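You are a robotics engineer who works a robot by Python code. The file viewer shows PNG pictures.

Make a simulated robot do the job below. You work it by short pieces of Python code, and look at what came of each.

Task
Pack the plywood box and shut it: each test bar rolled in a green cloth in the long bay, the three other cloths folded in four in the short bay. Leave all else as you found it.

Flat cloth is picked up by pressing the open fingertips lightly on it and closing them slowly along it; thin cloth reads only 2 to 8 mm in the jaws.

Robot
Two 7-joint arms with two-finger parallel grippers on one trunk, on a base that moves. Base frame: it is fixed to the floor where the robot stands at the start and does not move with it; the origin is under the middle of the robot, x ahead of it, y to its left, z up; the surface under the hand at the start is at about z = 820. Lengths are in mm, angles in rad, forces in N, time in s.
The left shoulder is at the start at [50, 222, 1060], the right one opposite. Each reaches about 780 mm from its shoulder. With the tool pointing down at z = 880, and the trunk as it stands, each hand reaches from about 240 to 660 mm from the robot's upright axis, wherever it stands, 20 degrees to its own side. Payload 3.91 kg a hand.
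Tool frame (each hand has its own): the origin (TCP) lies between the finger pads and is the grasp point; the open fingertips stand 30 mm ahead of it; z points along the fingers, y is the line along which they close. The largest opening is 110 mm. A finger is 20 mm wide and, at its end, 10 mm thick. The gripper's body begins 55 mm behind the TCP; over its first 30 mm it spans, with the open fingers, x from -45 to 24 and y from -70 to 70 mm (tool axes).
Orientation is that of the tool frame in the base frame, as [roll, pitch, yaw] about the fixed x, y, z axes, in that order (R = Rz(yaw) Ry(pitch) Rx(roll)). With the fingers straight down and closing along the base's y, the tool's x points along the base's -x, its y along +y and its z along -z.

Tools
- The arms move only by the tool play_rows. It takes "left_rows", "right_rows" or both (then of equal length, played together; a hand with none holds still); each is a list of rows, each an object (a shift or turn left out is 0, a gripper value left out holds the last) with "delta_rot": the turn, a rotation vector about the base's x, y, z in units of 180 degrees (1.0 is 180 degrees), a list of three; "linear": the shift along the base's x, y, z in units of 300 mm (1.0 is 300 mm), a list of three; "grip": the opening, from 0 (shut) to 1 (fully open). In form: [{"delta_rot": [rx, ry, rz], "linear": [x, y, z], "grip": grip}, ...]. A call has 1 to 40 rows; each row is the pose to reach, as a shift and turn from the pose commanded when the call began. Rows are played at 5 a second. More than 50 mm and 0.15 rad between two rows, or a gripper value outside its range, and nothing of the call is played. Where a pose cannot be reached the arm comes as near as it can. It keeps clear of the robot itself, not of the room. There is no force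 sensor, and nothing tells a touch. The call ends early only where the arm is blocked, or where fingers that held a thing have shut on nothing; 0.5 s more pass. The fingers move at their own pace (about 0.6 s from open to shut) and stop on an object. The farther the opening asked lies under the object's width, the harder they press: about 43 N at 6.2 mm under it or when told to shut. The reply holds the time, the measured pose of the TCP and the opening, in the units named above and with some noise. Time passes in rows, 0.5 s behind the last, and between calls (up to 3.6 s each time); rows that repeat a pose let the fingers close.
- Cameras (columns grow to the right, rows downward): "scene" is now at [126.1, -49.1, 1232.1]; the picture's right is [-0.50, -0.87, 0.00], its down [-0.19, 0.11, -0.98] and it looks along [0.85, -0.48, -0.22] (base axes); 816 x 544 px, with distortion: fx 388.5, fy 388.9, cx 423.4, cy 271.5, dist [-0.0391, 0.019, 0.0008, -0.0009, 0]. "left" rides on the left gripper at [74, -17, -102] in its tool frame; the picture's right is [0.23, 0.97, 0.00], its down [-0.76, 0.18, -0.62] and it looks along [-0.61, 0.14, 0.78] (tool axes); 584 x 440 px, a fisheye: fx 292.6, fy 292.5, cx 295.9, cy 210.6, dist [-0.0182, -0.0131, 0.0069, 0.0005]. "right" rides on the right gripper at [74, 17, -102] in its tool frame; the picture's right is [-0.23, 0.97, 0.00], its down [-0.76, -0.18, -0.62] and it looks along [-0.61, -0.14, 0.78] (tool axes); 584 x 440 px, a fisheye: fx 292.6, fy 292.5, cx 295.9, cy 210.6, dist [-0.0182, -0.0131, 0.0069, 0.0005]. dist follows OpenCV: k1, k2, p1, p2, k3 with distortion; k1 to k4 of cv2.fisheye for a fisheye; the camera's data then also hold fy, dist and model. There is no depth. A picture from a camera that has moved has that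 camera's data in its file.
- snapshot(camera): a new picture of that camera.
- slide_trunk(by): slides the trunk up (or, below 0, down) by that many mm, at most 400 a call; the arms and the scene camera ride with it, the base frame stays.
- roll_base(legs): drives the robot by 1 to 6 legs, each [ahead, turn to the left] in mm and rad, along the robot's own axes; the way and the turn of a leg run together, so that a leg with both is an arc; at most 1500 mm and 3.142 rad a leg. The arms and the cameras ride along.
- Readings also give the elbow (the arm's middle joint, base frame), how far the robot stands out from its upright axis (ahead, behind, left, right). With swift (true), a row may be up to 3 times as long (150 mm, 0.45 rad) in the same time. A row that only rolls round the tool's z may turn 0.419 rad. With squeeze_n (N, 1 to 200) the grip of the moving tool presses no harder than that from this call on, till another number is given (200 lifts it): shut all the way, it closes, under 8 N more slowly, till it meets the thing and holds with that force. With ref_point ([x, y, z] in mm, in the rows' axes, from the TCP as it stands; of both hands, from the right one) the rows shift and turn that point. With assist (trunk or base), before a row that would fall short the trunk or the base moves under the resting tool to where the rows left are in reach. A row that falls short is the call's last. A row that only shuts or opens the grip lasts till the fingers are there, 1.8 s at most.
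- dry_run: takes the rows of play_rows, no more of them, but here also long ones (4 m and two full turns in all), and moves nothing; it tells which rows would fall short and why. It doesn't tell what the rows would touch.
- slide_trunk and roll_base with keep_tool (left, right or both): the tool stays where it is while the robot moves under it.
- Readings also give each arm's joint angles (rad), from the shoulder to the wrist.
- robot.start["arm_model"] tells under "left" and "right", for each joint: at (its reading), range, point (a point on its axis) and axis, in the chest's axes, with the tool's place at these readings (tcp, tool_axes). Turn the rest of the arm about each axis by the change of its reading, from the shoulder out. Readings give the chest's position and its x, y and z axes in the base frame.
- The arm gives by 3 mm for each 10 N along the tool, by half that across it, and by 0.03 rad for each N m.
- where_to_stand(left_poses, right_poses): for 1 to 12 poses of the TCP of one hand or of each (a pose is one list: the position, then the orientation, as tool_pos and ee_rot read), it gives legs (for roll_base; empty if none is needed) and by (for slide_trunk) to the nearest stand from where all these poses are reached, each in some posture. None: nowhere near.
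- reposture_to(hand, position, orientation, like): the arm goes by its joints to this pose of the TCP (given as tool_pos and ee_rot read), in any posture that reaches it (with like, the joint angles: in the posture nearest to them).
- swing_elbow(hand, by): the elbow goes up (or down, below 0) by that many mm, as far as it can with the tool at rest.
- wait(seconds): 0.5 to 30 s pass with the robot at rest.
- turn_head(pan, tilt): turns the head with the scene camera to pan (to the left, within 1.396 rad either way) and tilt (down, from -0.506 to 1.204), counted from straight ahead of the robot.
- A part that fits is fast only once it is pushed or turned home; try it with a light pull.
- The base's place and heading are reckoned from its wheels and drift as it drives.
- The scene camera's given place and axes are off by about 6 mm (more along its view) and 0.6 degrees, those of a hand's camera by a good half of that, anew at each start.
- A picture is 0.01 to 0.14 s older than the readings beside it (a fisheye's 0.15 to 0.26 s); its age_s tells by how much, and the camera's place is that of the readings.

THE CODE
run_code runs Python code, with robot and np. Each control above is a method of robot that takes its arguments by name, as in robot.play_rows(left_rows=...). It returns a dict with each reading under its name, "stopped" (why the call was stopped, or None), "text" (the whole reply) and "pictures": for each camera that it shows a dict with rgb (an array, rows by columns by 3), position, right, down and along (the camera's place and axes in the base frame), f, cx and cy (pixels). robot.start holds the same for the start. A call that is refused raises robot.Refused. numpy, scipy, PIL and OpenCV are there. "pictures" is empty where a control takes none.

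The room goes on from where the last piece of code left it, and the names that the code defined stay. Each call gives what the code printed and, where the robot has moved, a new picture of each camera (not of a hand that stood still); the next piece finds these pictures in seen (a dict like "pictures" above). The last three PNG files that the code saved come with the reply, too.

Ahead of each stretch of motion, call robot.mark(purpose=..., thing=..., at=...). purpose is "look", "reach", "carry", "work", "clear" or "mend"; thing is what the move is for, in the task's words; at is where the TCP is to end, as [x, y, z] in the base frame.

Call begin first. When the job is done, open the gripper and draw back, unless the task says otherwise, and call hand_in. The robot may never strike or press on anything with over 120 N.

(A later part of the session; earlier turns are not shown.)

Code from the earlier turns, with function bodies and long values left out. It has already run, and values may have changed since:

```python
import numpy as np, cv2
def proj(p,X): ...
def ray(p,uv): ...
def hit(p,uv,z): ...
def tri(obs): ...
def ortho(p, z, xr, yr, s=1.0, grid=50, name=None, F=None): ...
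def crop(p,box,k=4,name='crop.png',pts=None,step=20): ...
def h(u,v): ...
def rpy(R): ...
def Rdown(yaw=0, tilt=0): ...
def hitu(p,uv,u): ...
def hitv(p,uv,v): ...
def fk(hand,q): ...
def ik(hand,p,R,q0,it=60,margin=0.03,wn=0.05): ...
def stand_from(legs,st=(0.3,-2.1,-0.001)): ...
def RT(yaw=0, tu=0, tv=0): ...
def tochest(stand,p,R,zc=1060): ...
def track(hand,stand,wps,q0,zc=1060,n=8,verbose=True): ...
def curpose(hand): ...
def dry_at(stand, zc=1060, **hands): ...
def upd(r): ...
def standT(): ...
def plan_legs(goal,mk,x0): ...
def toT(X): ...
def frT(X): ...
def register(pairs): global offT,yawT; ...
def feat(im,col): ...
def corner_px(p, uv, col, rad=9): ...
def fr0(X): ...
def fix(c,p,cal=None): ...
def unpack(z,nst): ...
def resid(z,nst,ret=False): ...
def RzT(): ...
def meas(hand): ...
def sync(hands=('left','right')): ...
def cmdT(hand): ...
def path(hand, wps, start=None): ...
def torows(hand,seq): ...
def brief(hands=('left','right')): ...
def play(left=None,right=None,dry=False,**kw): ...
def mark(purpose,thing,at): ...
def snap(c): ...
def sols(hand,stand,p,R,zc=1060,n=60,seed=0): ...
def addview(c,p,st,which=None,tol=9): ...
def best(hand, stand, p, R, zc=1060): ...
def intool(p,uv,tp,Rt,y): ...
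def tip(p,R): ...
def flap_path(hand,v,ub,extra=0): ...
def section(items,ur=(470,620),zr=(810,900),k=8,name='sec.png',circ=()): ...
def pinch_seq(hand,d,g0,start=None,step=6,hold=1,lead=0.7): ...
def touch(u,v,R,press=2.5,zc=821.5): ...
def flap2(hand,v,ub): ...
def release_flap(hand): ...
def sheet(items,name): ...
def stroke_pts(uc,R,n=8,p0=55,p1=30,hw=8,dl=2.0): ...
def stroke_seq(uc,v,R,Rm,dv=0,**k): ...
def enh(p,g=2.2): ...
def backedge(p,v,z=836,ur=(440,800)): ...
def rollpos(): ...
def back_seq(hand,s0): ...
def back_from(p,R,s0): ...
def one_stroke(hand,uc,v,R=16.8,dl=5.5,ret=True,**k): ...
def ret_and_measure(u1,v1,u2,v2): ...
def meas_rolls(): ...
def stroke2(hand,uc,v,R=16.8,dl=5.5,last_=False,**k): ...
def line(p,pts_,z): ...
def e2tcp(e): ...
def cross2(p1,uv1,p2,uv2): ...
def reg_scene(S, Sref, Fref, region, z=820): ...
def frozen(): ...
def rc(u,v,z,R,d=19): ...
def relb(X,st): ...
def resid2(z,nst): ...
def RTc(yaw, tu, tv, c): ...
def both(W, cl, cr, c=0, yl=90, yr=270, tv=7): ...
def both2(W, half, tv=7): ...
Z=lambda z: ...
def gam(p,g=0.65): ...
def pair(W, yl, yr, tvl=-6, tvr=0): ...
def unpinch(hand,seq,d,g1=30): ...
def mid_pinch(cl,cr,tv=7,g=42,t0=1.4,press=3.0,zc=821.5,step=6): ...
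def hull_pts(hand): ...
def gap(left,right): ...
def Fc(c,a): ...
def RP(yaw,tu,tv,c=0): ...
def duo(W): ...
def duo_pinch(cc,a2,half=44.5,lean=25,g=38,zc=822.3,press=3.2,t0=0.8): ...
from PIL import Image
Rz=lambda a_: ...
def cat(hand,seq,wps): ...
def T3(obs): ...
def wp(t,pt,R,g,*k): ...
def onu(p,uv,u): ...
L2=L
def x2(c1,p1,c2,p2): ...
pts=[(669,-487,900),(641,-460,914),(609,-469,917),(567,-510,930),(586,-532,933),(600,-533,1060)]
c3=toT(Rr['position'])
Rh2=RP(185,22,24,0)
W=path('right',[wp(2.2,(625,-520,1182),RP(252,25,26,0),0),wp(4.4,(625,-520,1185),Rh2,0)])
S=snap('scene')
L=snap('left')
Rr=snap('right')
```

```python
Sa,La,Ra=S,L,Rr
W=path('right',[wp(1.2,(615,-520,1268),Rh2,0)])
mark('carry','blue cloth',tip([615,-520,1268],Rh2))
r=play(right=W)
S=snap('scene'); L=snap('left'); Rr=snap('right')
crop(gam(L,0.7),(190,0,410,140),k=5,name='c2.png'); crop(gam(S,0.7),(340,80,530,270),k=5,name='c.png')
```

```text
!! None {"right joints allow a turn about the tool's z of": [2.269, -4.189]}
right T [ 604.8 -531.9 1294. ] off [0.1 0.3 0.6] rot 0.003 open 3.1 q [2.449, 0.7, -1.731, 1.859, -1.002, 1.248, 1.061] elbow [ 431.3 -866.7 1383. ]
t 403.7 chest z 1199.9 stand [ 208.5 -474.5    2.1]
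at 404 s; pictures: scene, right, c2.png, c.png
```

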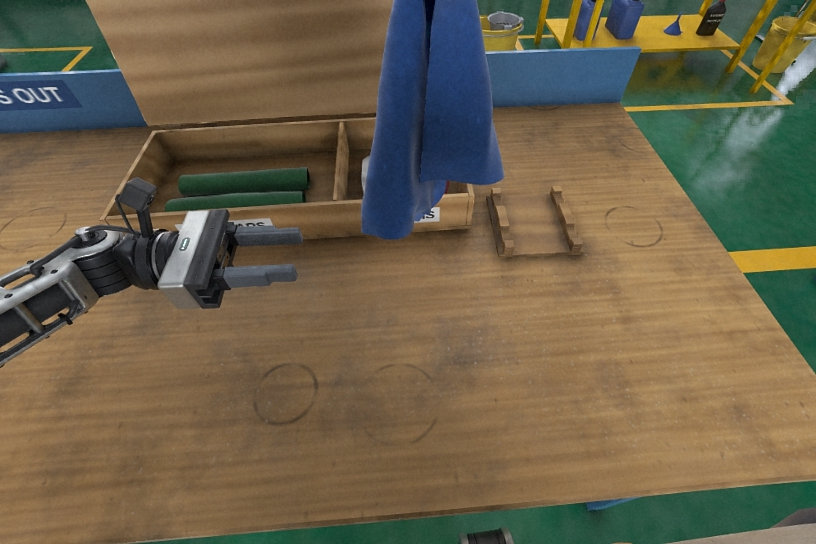

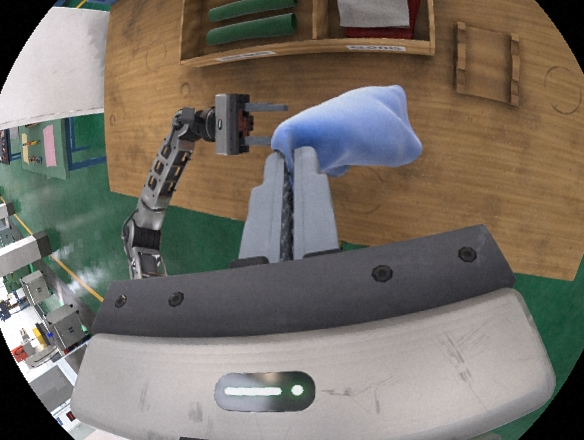

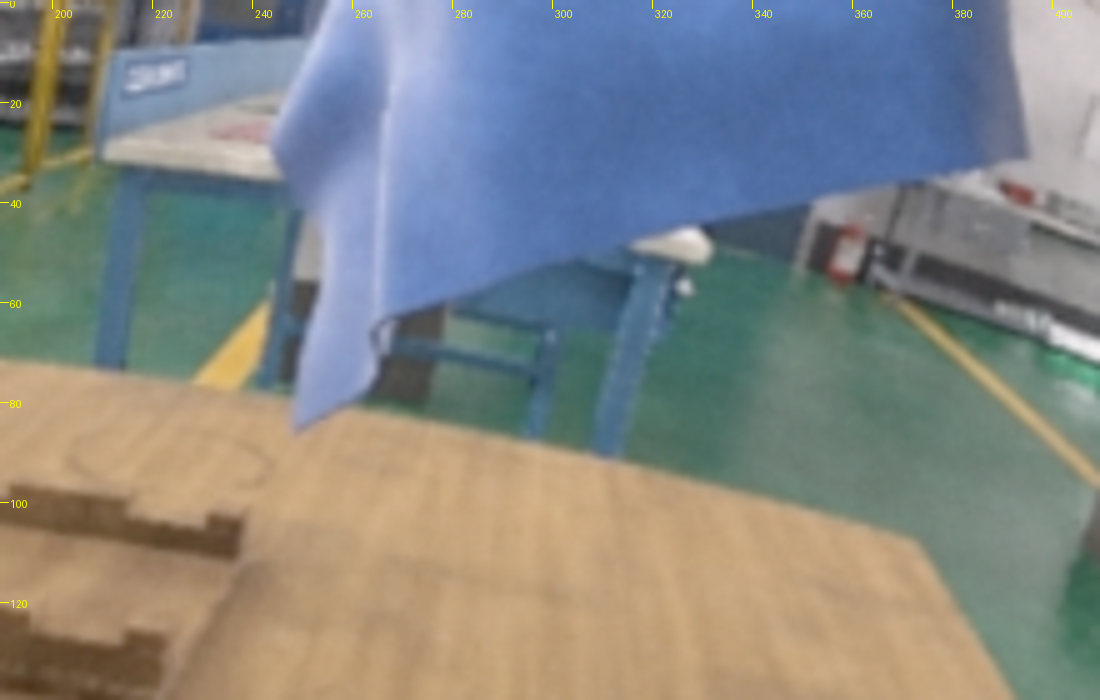

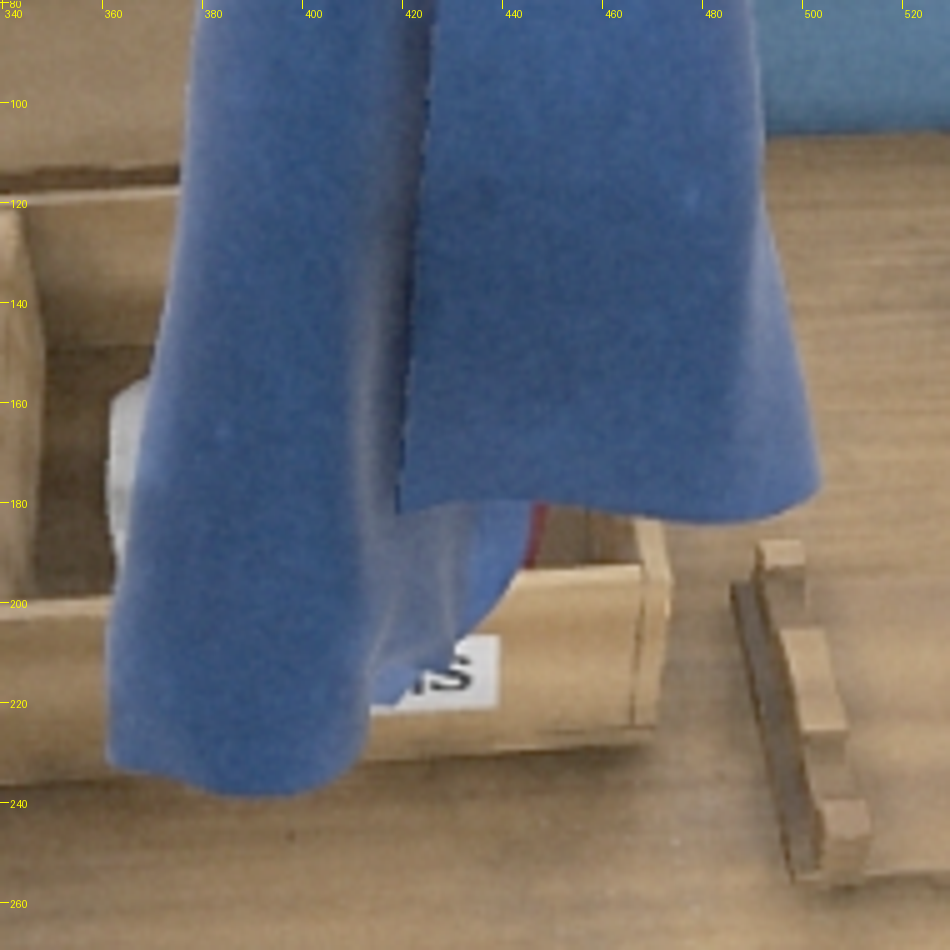

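```python
sh=np.array([-10,0,83.])
def rayT(p,uv,shift=0):
    c_=toT(p['position']); d_=ray(p,uv)
    if isinstance(d_,tuple): d_=d_[-1]
    d_=np.ravel(d_); e_=toT(np.asarray(p['position'])+100*d_)
    return c_+shift,e_+shift
def X(o1,o2): return x2(*rayT(*o1),*rayT(*o2))
print('C',X((L,(248.5,86)),(S,(417,220.5))))
print('kink',X((L,(265,74)),(S,(417,220.5))))
print('bulge',X((L,(244,30)),(La,(223,100),sh)))
print('crease top',X((L,(267,22)),(La,(240.5,103),sh)))
print('near',X((L,(395,31)),(La,(349,117),sh)))
print('P1',X((S,(419.3,182)),(Sa,(423,234.5),sh)))
print('P2',X((S,(430,211)),(Sa,(431,256),sh)))
print('left',X((S,(361,231)),(Sa,(377,275.5),sh)))
for uv in [(248.5,86),(265,74),(265,65),(254,50)]:
    c_,e_=rayT(L,uv); print(uv,[np.round(c_+(e_-c_)*(v-c_[1])/(e_[1]-c_[1])) for v in (-460,-490,-520,-550)])
crop(gam(L,0.7),(235,10,295,95),k=11,name='c2.png',step=10); crop(gam(S,0.6),(395,170,455,235),k=12,name='c.png',step=10)
```

```text
C (array([ 667.1, -500. ,  961.6]), np.float64(0.8))
kink (array([ 653.9, -499.4,  975.8]), np.float64(1.8))
bulge (array([ 688. , -545.5, 1009.3]), np.float64(0.0))
crease top (array([ 662.8, -504.4, 1024.8]), np.float64(0.4))
near (array([ 566.1, -463.9, 1048.1]), np.float64(2.6))
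P1 (array([ 605.9, -502.1, 1073.7]), np.float64(3.4))
P2 (array([ 603.7, -511.5, 1038. ]), np.float64(2.5))
left (array([ 563.3, -448.5, 1059.3]), np.float64(5.9))
(248.5, 86) [array([ 663., -460.,  974.]), array([ 666., -490.,  965.]), array([ 669., -520.,  956.]), array([ 673., -550.,  946.])]
(265, 74) [array([ 652., -460.,  987.]), array([ 654., -490.,  979.]), array([ 656., -520.,  971.]), array([ 657., -550.,  964.])]
(265, 65) [array([ 654., -460.,  994.]), array([ 656., -490.,  987.]), array([ 657., -520.,  980.]), array([ 659., -550.,  974.])]
(254, 50) [array([ 664., -460., 1004.]), array([ 668., -490.,  999.]), array([ 671., -520.,  994.]), array([ 674., -550.,  988.])]
at 404 s; pictures: c2.png, c.png
```

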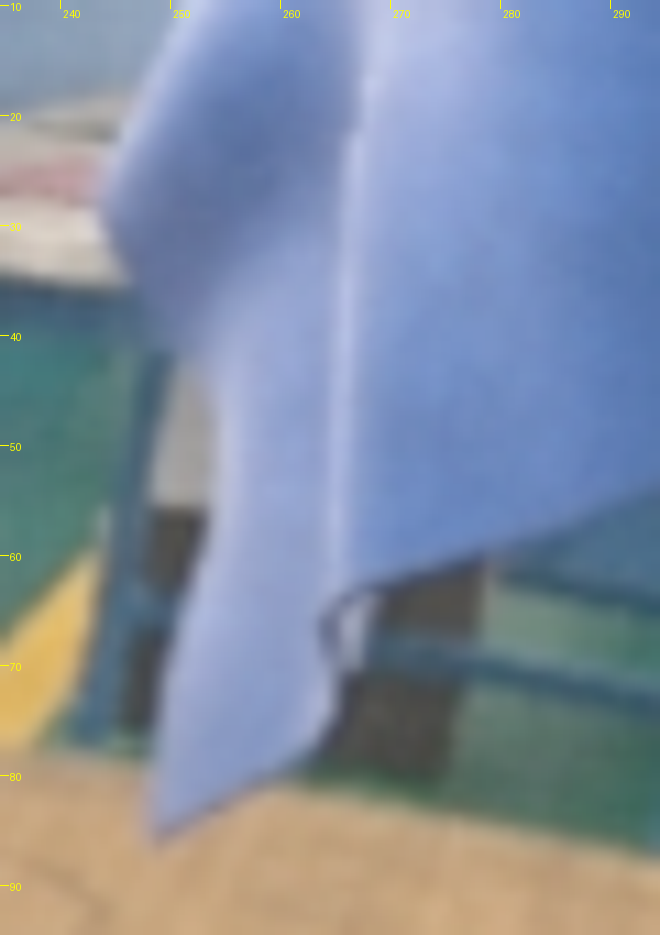

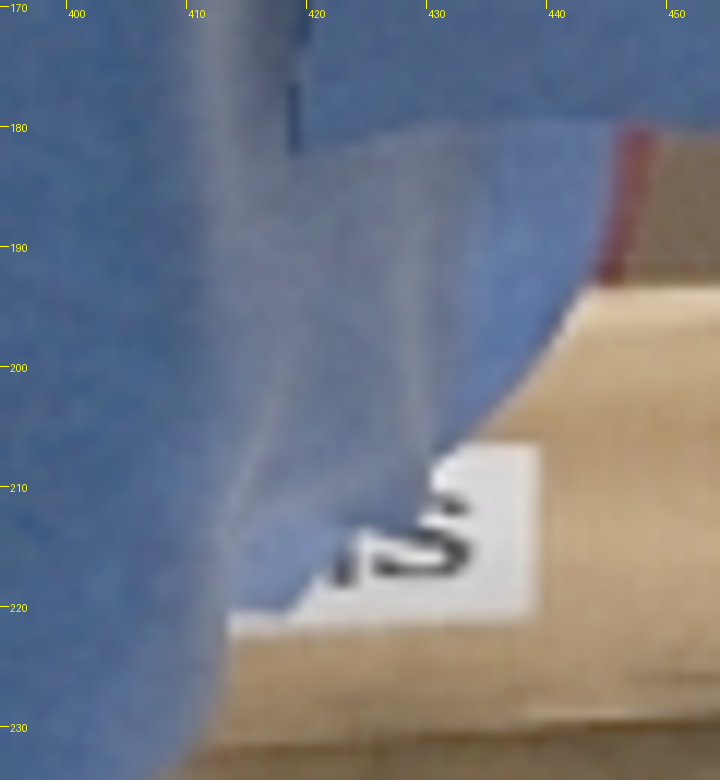

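```python
for al,dz,c in [(40,90,0),(40,90,15),(35,80,0),(45,100,0),(40,90,25)]:
    Rl2=RP(90,0,-90-al,c); C_=np.array([667-25,-500,962+dz]); zt=Rl2[:,2]; xt=Rl2[:,0]
    q=C_+35*zt+14*xt
    WL=path('left',[wp(2.2,q-75*zt,Rl2,46),wp(3.4,q,Rl2,46)])
    WR=path('right',[wp(1.6,(590,-520,1268+dz),Rh2,0)])
    print(al,dz,c,q,play(left=WL,right=WR,dry=True)['text'][:400])
print([ (np.round(j['range'],2)) for j in robot.start['arm_model']['left']['joints']] if 'joints' in robot.start['arm_model']['left'] else robot.start['arm_model']['left'].keys())
```

```text
left 17 rows, max step 16 mm 0.100 rad
right 17 rows, max step 17 mm 0.000 rad
DRY: every row is in reach
40 90 0 [ 642.  -517.8 1085.2] every row is in reach
left 17 rows, max step 17 mm 0.106 rad
right 17 rows, max step 17 mm 0.000 rad
DRY: every row is in reach
40 90 15 [ 646.6 -517.2 1085.2] every row is in reach
left 17 rows, max step 16 mm 0.088 rad
right 17 rows, max step 15 mm 0.000 rad
DRY: every row is in reach
35 80 0 [ 642.  -520.6 1073.5] every row is in reach
left 17 rows, max step 16 mm 0.112 rad
right 17 rows, max step 19 mm 0.000 rad
DRY: every row is in reach
45 100 0 [ 642.  -514.8 1096.6] every row is in reach
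left 17 rows, max step 17 mm 0.115 rad
right 17 rows, max step 17 mm 0.000 rad
DRY: every row is in reach
40 90 25 [ 649.5 -516.1 1085.2] every row is in reach
dict_keys(['at', 'range', 'point', 'axis', 'slides', 'tcp', 'tool_axes'])
at 404 s; pictures: scene
```

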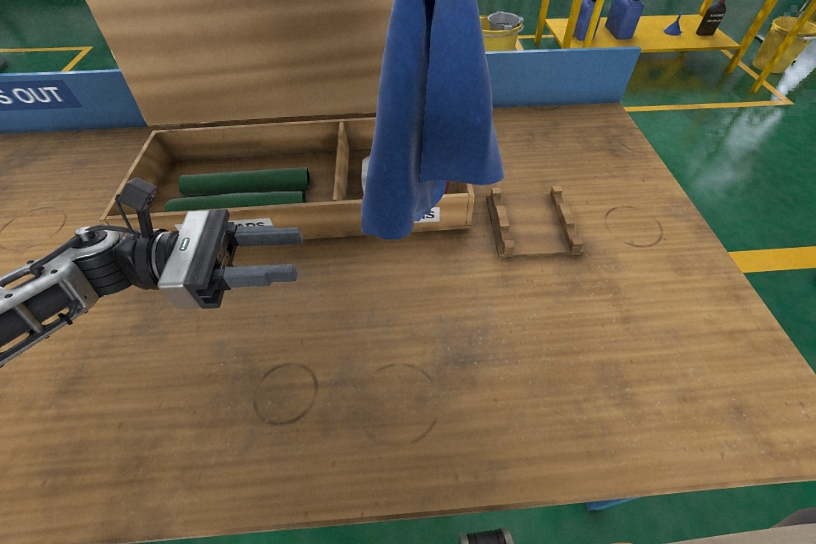

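```python
al,dz=40,100
Rl2=RP(90,0,-90-al,0); C_=np.array([667-20,-500,962+dz]); zt=Rl2[:,2]; xt=Rl2[:,0]; q=C_+35*zt+14*xt
WL=path('left',[wp(2.0,q-65*zt+[-5,0,0],Rl2,46)])
WR=path('right',[wp(1.6,(595,-520,1268+dz),Rh2,0)])
mark('reach','blue cloth',tip(q,Rl2))
r=play(left=WL,right=WR)
S=snap('scene'); L=snap('left')
crop(gam(L,0.7),(190,0,410,200),k=4,name='c2.png'); crop(gam(S,0.7),(320,40,520,220),k=5,name='c.png')
```

```text
!! None {"left joints allow a turn about the tool's z of": [1.396, -5.76], "right joints allow a turn about the tool's z of": [2.269, -4.189]}
left T [ 642.  -445.  1033.9] off [-0.   0.1 -0.3] rot 0.005 open 45.1 q [0.499, 0.363, -0.815, 1.319, -0.15, 1.218, -2.049] elbow [ 396.4 -154.7  958. ]
right T [ 584.8 -532.4 1393.5] off [ 0.  -0.2  0.1] rot 0.003 open 3.1 q [2.569, 0.592, -1.644, 1.567, -0.855, 1.48, 0.99] elbow [ 415.2 -840.7 1416. ]
t 406.2 chest z 1200.1 stand [ 208.5 -474.5    2.1]
at 407 s; pictures: scene, right, left, c2.png, c.png
```

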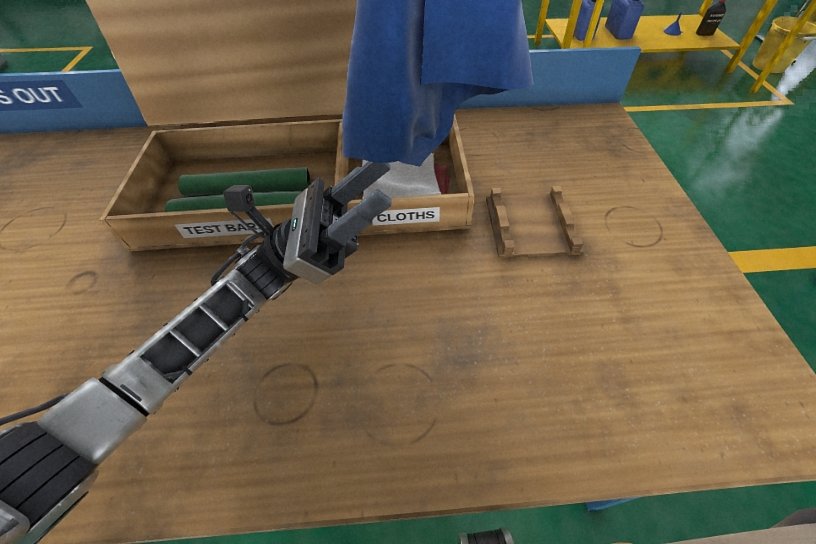

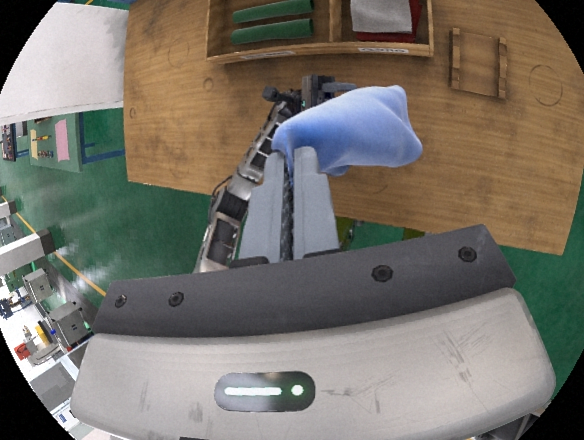

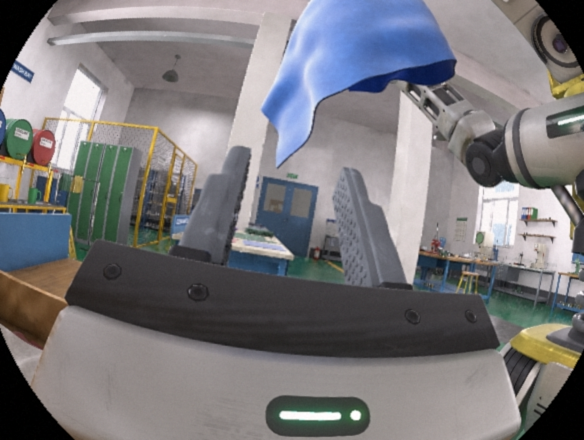

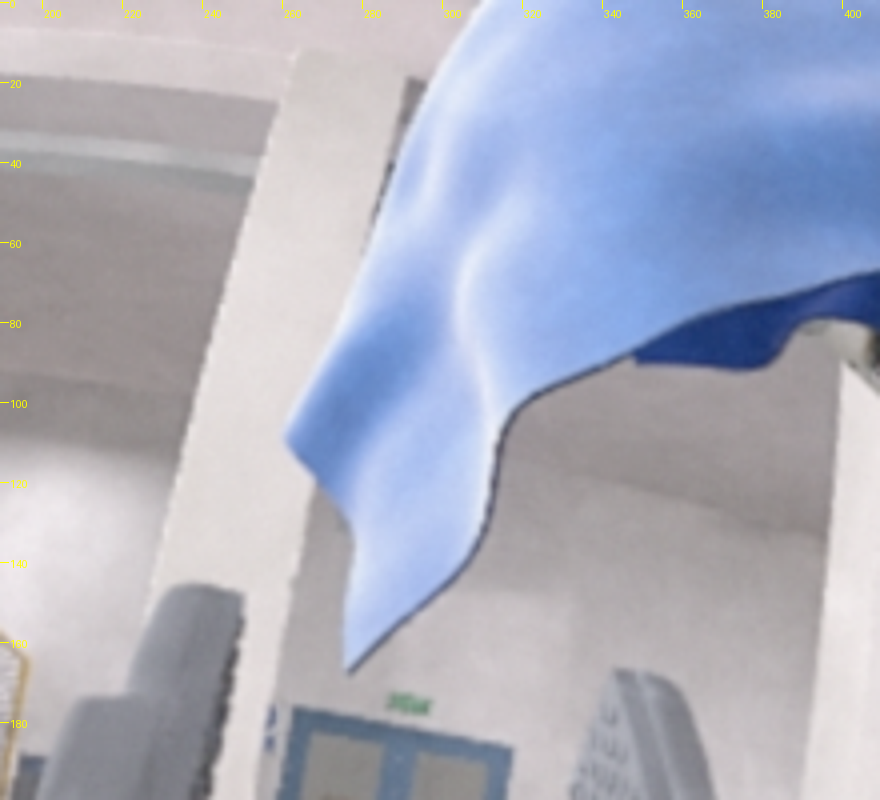

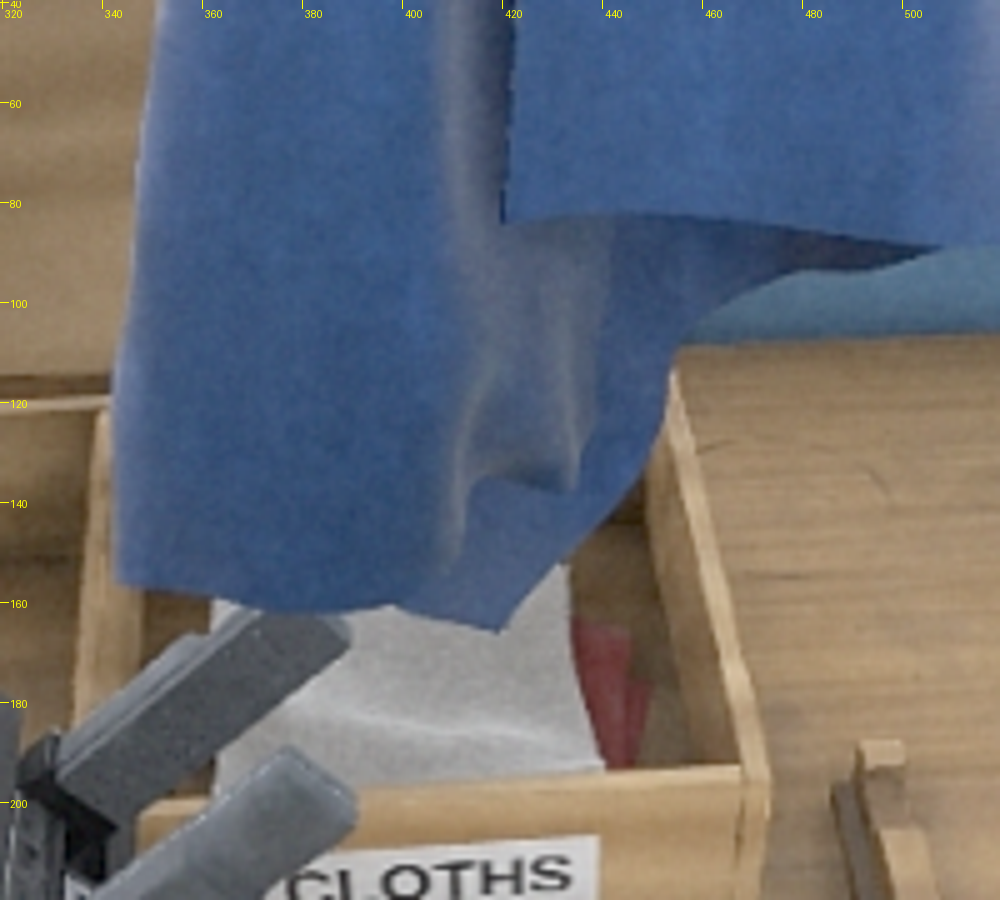

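```python
Cc,res=X((L,(276.5,168)),(S,(419.3,166))); print(Cc,res)
def onedge(pl,ps_list):
    b=min(((X((L,pl),(S,ps)),ps) for ps in ps_list),key=lambda z:z[0][1]); return b
e1=[(419.3+ (447-419.3)*s,166+(135-166)*s) for s in np.linspace(0,1,30)]+[(447+(456-447)*s,135+(108-135)*s) for s in np.linspace(0,1,30)]
for pl in [(276,150),(278,135),(270,121),(261,109)]: print(pl,onedge(pl,e1))
e2=[(419.3+ (380-419.3)*s,166+(155-166)*s) for s in np.linspace(0,1,40)]
for pl in [(290,153),(307,138),(312,120)]: print(pl,onedge(pl,e2))
```

```text
[ 647.9 -503.  1059.6] 0.7
(276, 150) ((array([ 650.2, -516.8, 1074.6]), np.float64(0.3)), (np.float64(432.67241379310343), np.float64(151.0344827586207)))
(278, 135) ((array([ 650.5, -527.8, 1088.5]), np.float64(0.2)), (np.float64(444.1344827586207), np.float64(138.20689655172413)))
(270, 121) ((array([ 658.1, -534.8, 1100.1]), np.float64(0.3)), (np.float64(451.0344827586207), np.float64(122.89655172413794)))
(261, 109) ((array([ 667. , -540.1, 1110.2]), np.float64(0.5)), (np.float64(456.0), np.float64(108.0)))
(290, 153) ((array([ 642.6, -490.8, 1068.2]), np.float64(0.0)), (np.float64(407.2076923076923), np.float64(162.6153846153846)))
(307, 138) ((array([ 635.3, -483. , 1077. ]), np.float64(0.1)), (np.float64(399.1461538461539), np.float64(160.35897435897436)))
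(312, 120) ((array([ 636.5, -467.1, 1082.6]), np.float64(0.0)), (np.float64(382.0153846153846), np.float64(155.56410256410257)))
at 407 s; pictures: none, as the robot has not moved
```

```python
Rl3=RP(90,0,-134,6); q=np.array([644,-517.5,1097.]); zt=Rl3[:,2]
WL=path('left',[wp(0.6,q-36*zt,Rl3,48),wp(1.4,q,Rl3,46)])
WL+=[(WL[-1][0],Rl3,g) for g in (32,20,12,0,0)]
r=play(left=WL)
S=snap('scene'); L=snap('left')
crop(gam(L,0.7),(190,40,410,260),k=4,name='c2.png'); crop(gam(S,0.7),(340,70,500,220),k=5,name='c.png')
```

```text
!! None {"left joints allow a turn about the tool's z of": [1.222, -5.934]}
left T [ 641.2 -496.1 1076.6] off [-0.5 -0.1  0.4] rot 0.002 open 2.0 q [0.483, 0.258, -0.808, 1.443, -0.133, 0.995, -2.152] elbow [ 397.2 -185.3  948. ]
t 409.3 chest z 1200.0 stand [ 208.5 -474.5    2.1]
at 410 s; pictures: scene, left, c2.png, c.png
```

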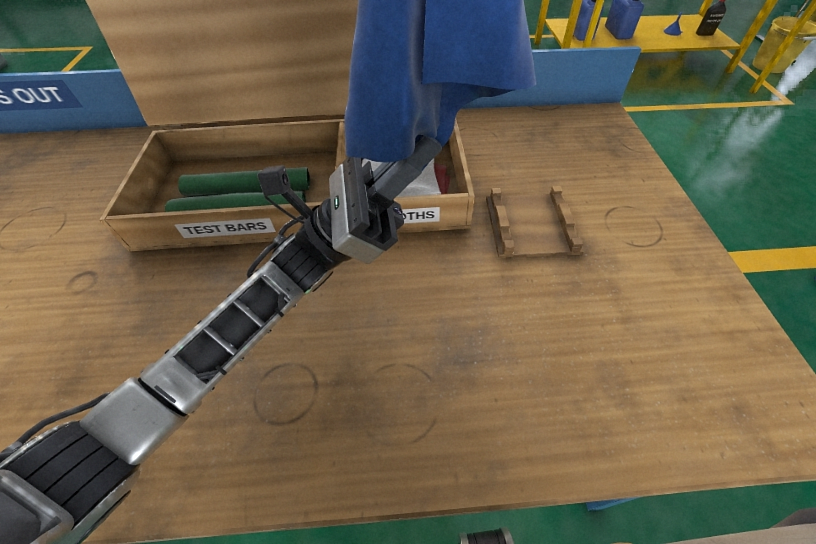

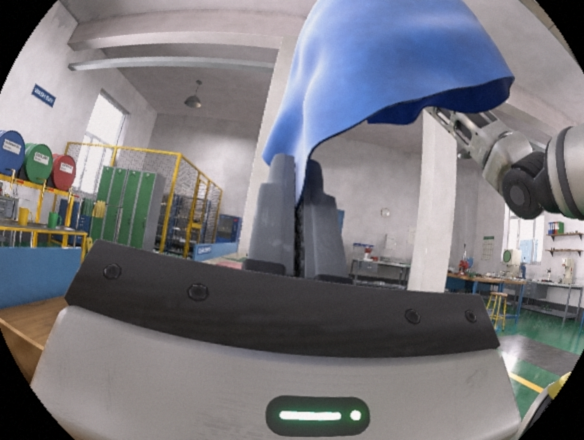

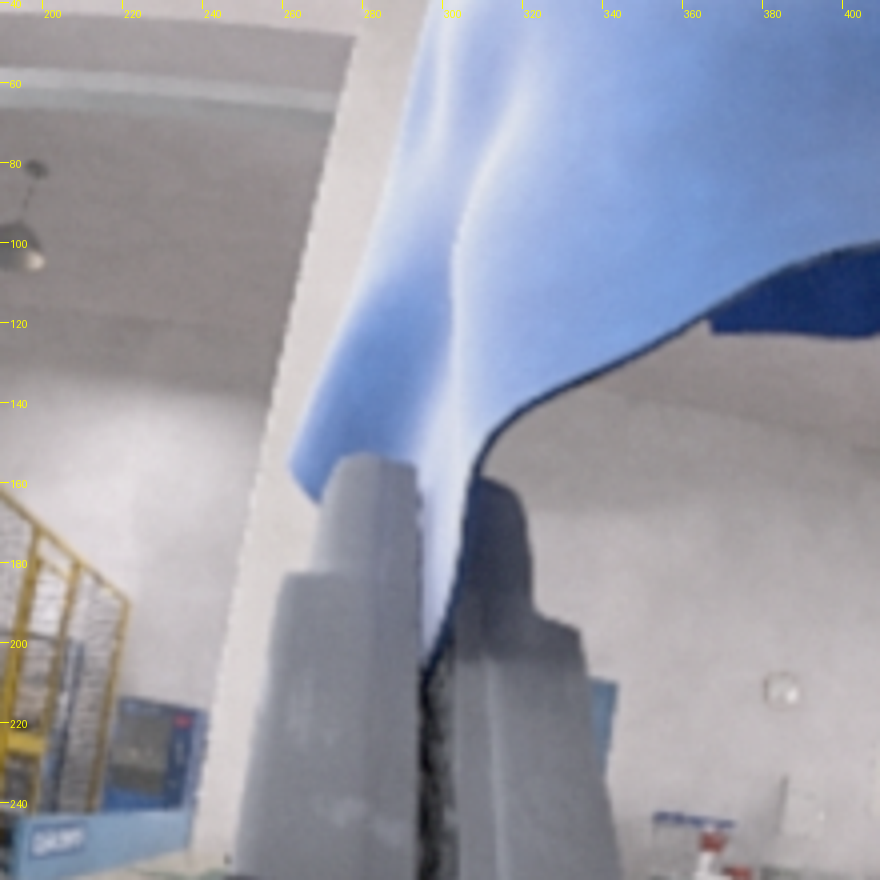

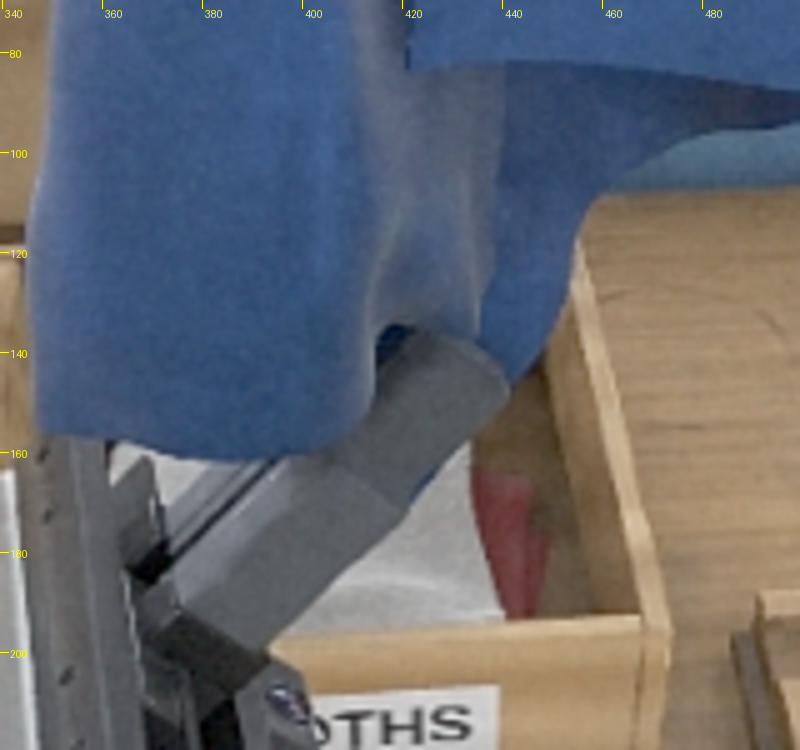

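```python
def arc(psi,M,r=130): 
    s,c_=np.sin(np.radians(psi)),np.cos(np.radians(psi)); o=np.array([0,-s,c_])*r; return np.array(M,float)-o,np.array(M,float)+o
l1,r1=arc(40,(618,-540,1230)); l2,r2=arc(80,(612,-555,1228)); l3,r3=arc(120,(608,-565,1225))
WL=path('left',[wp(1.4,l1+[12,0,0],RP(90,4,-98,4),0),wp(2.6,l2,RP(90,12,-60,0),0),wp(4.0,l3,RP(90,22,-22,0),0)])
Rr3=RP(270,0,80,0)
WR=path('right',[wp(1.4,r1-[12,0,0],RP(210,17,38,0),0),wp(2.6,r2,RP(240,9,58,0),0),wp(4.0,r3,Rr3,0)])
WR+=[(WR[-1][0],Rr3,g) for g in (20,40)]
WR=cat('right',WR,[wp(1.4,(608,-655,1045),RP(270,0,88,0),46)])
print(l3,r3,gap(WL,WR),max(np.linalg.norm((a_[0]+30*a_[1][:,2])-(b_[0]+30*b_[1][:,2])) for a_,b_ in zip(WL,WR)))
print(play(left=WL,right=WR,dry=True)['text'][:600])
```

```text
[ 608.  -452.4 1290. ] [ 608.  -677.6 1160. ] (np.float64(231.4), 15) 273.19381045587744
left 29 rows, max step 20 mm 0.130 rad
right 29 rows, max step 26 mm 0.101 rad
DRY: every row is in reach
every row is in reach
at 410 s; pictures: scene
```

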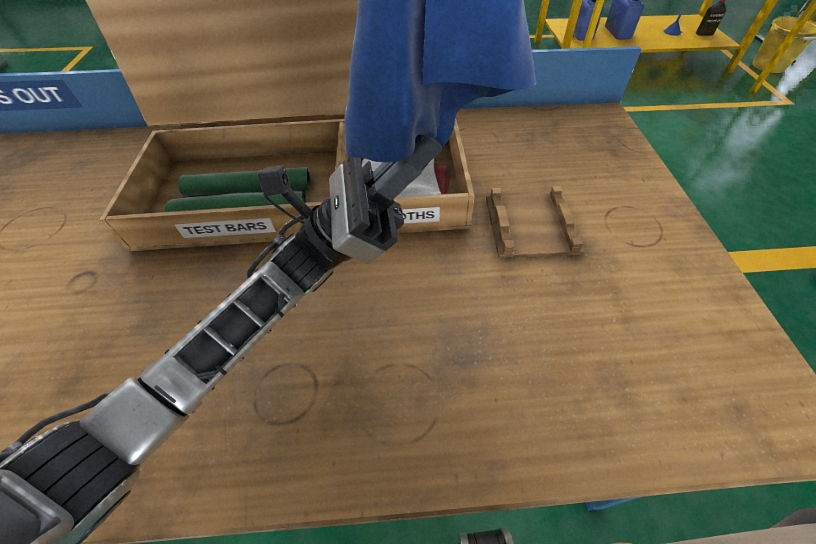

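```python
mark('work','blue cloth',WL[-1][0])
r=play(left=WL[:20],right=WR[:20])
```

```text
!! None {"left joints allow a turn about the tool's z of": [2.618, -3.84], "right joints allow a turn about the tool's z of": [4.538, -1.396]}
left T [ 597.2 -441.6 1315.6] off [-0.4 -0.4 -0.2] rot 0.005 open 2.0 q [2.306, 0.525, -1.494, 1.724, -1.093, 1.395, -0.36] elbow [ 445.3 -112.8 1380. ]
right T [ 608.3 -707.6 1164.9] off [ 0.3 -0.5 -0.3] rot 0.002 open 3.1 q [1.59, 1.45, -1.597, 1.81, -0.187, 1.18, -1.506] elbow [ 334.7 -987.2 1200. ]
t 414.3 chest z 1199.7 stand [ 208.5 -474.5    2.1]
at 414 s; pictures: scene, right, left
```

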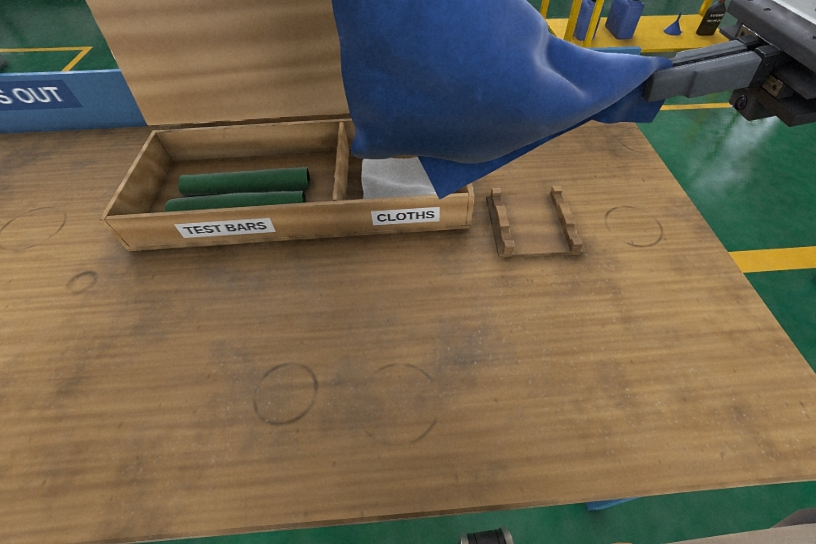

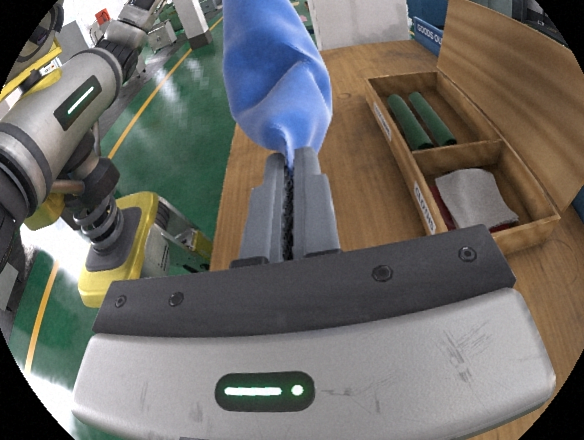

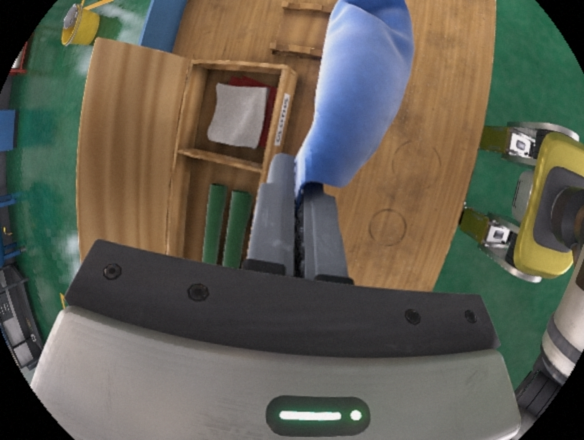

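```python
Rr4=RP(270,0,88,-25)
WR=[(cmdT('right')[0],Rr3,g) for g in (20,40)]
WR=cat('right',WR,[wp(1.6,(575,-640,1035),Rr4,46)])
print(play(right=WR,dry=True)['text'][:300])
mark('reach','blue cloth',WR[-1][0])
r=play(right=WR)
S=snap('scene'); Rr=snap('right'); L=snap('left')
```

```text
right 10 rows, max step 26 mm 0.084 rad
DRY: every row is in reach
every row is in reach
!! None {"right joints allow a turn about the tool's z of": [5.411, -0.524]}
right T [ 562.1 -667.3 1036. ] off [-0.2 -0.2 -0. ] rot 0.007 open 45.9 q [1.251, 1.597, -1.892, 2.199, 0.426, 0.604, -2.506] elbow [ 288.  -993.7 1190. ]
t 417.2 chest z 1199.7 stand [ 208.5 -474.5    2.1]
at 419 s; pictures: scene, right
```

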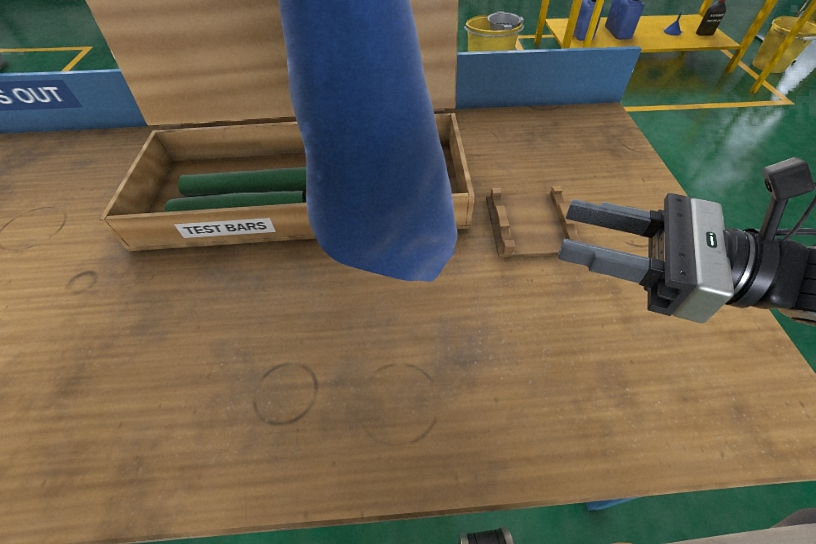

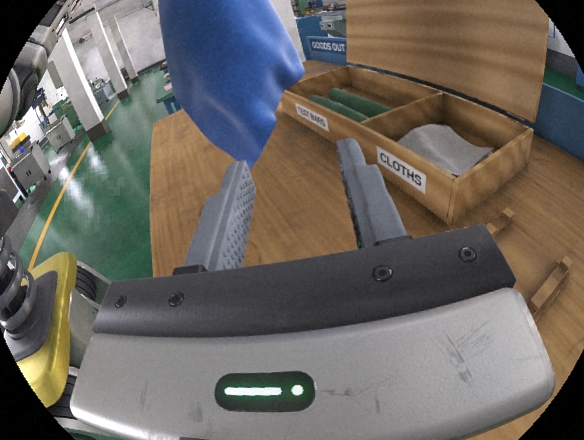

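```python
L=snap('left'); Image.fromarray(gam(L,0.75)['rgb']).save('l.png')
crop(gam(Rr,0.7),(140,0,330,180),k=4,name='c2.png')
print(toT(L['position']))
```

```text
[ 566.1 -474.7 1431.3]
at 423 s; pictures: l.png, c2.png
```

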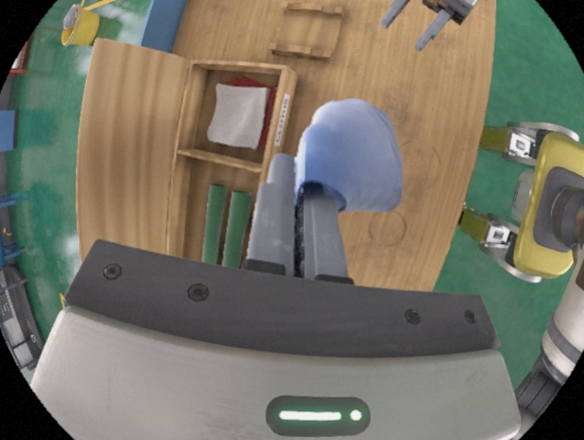

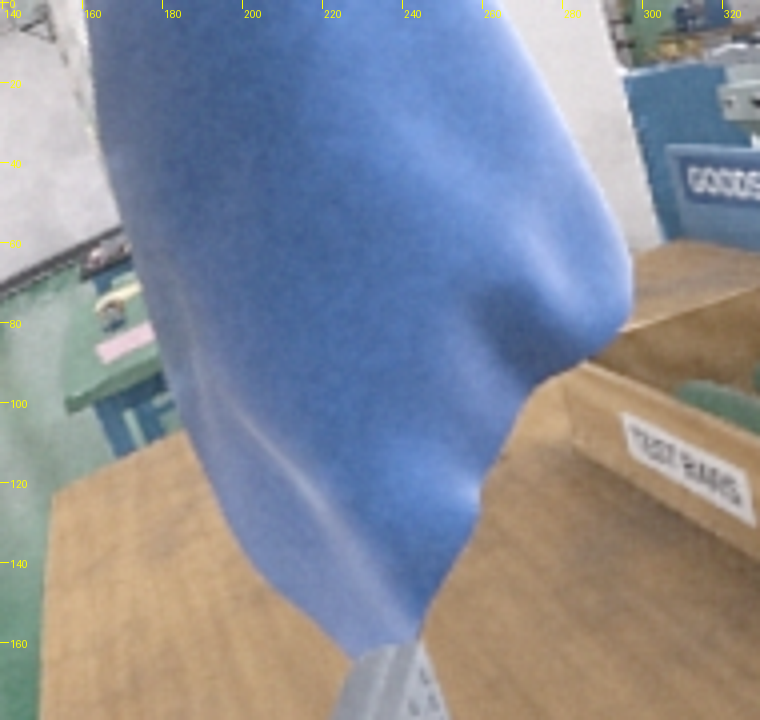

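```python
print(np.round(robot.start['arm_model']['left']['range'],2).tolist())
for tu,tv in [(5,-28),(8,-22),(0,-30)]:
    WL=path('left',[wp(2.7,(608,-450,1285),RP(172,14,-24),0),wp(5.4,(608,-450,1280),RP(255,tu,tv),0)])
    print(tu,tv,play(left=WL,dry=True)['text'][:300])
```

```text
[[-1.15, 2.97], [-0.4, 2.57], [-2.57, 2.57], [0.03, 2.51], [-2.86, 2.86], [-2.01, 2.01], [-3.0, 3.0]]
left 27 rows, max step 1 mm 0.150 rad
DRY: every row is in reach
5 -28 every row is in reach
left 27 rows, max step 1 mm 0.147 rad
DRY: every row is in reach
8 -22 every row is in reach
left 27 rows, max step 1 mm 0.155 rad
DRY: every row is in reach
0 -30 every row is in reach
at 423 s; pictures: scene
```

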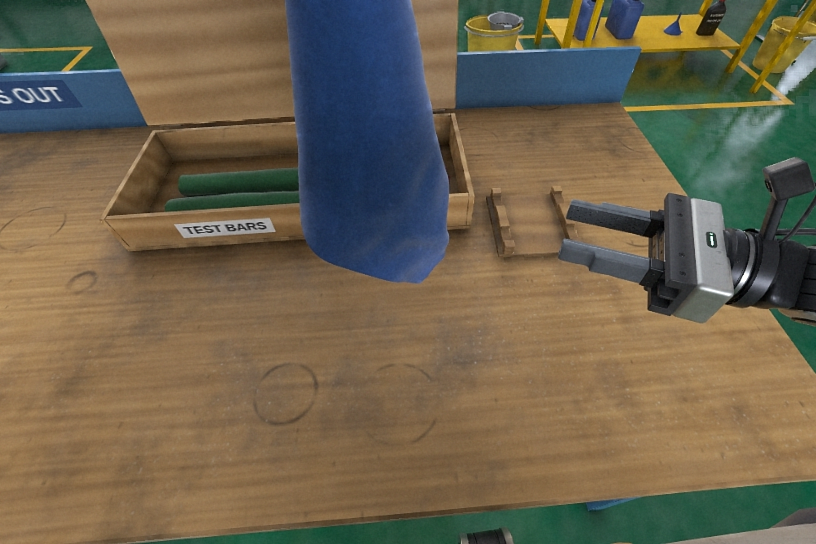

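```python
WL=path('left',[wp(2.8,(606,-450,1285),RP(170,12,-12),0),wp(5.6,(604,-450,1280),RP(250,2,-4),0)])
t_=play(left=WL,dry=True)['text'][:300]; print(t_)
if t_.startswith('every'):
    mark('work','blue cloth',WL[-1][0])
    r=play(left=WL)
    S=snap('scene'); Rr=snap('right')
    crop(gam(Rr,0.7),(120,0,360,190),k=4,name='c2.png'); crop(gam(S,0.6),(270,60,490,300),k=4,name='c.png')
```

```text
left 28 rows, max step 1 mm 0.139 rad
DRY: every row is in reach
every row is in reach
!! None {"left joints allow a turn about the tool's z of": [5.411, -1.222]}
left T [ 603.  -448.2 1309.7] off [ 0.1 -0.3 -0.2] rot 0.004 open 2.0 q [2.599, 0.155, -2.046, 1.299, -0.538, 1.607, 2.126] elbow [ 412.8 -217.7 1449. ]
t 428.6 chest z 1200.2 stand [ 208.5 -474.5    1.9]
at 430 s; pictures: scene, left, c2.png, c.png
```

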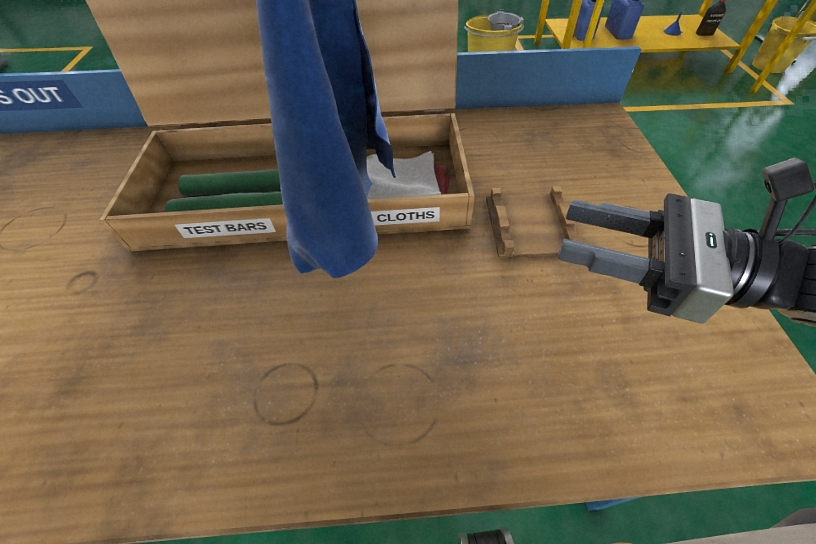

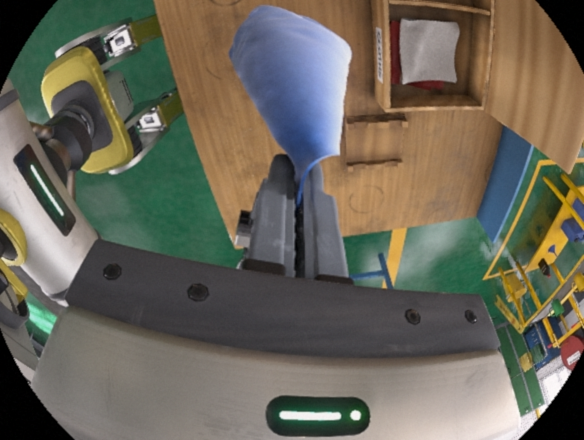

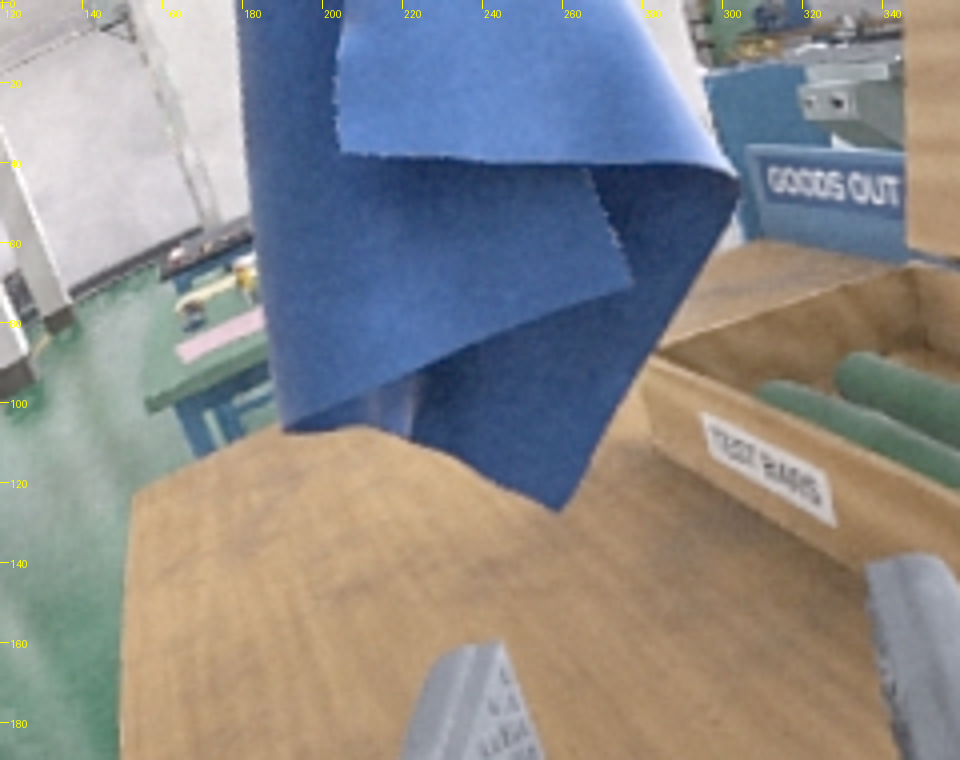

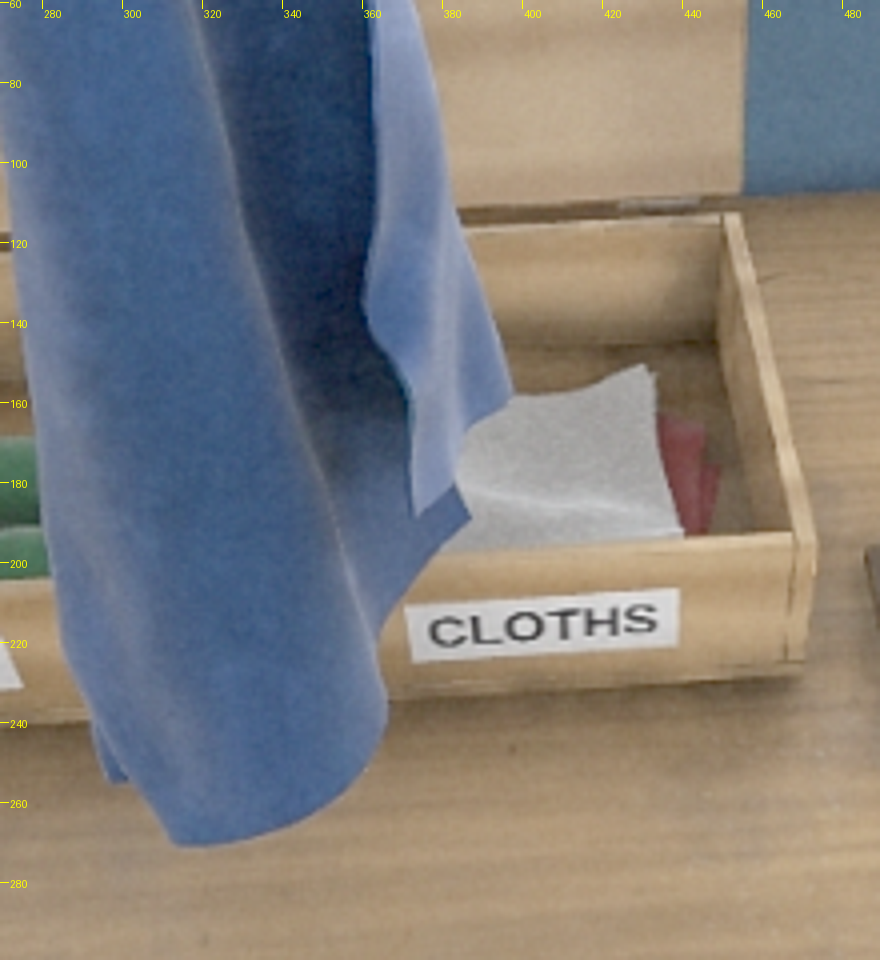

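```python
S=snap('scene'); Rr=snap('right')
crop(gam(Rr,0.7),(170,0,320,100),k=6,name='c2.png',step=10); crop(gam(S,0.6),(340,90,420,210),k=8,name='c.png',step=10)
print('P2',X((S,(373,188)),(Rr,(204.5,37.5))))
print('fold',X((S,(397,159)),(Rr,(304,44))))
print('P1',X((S,(387.5,189)),(Rr,(277.5,71))))
print('F',X((S,(297,254)),(Rr,(259,128))))
```

```text
P2 (array([ 575.1, -460.9, 1102.6]), np.float64(9.7))
fold (array([ 666.5, -481.7, 1063.1]), np.float64(12.6))
P1 (array([ 637.3, -469.2, 1043.5]), np.float64(4.6))
F (array([ 629.2, -353.3,  946.8]), np.float64(11.9))
at 432 s; pictures: c2.png, c.png
```

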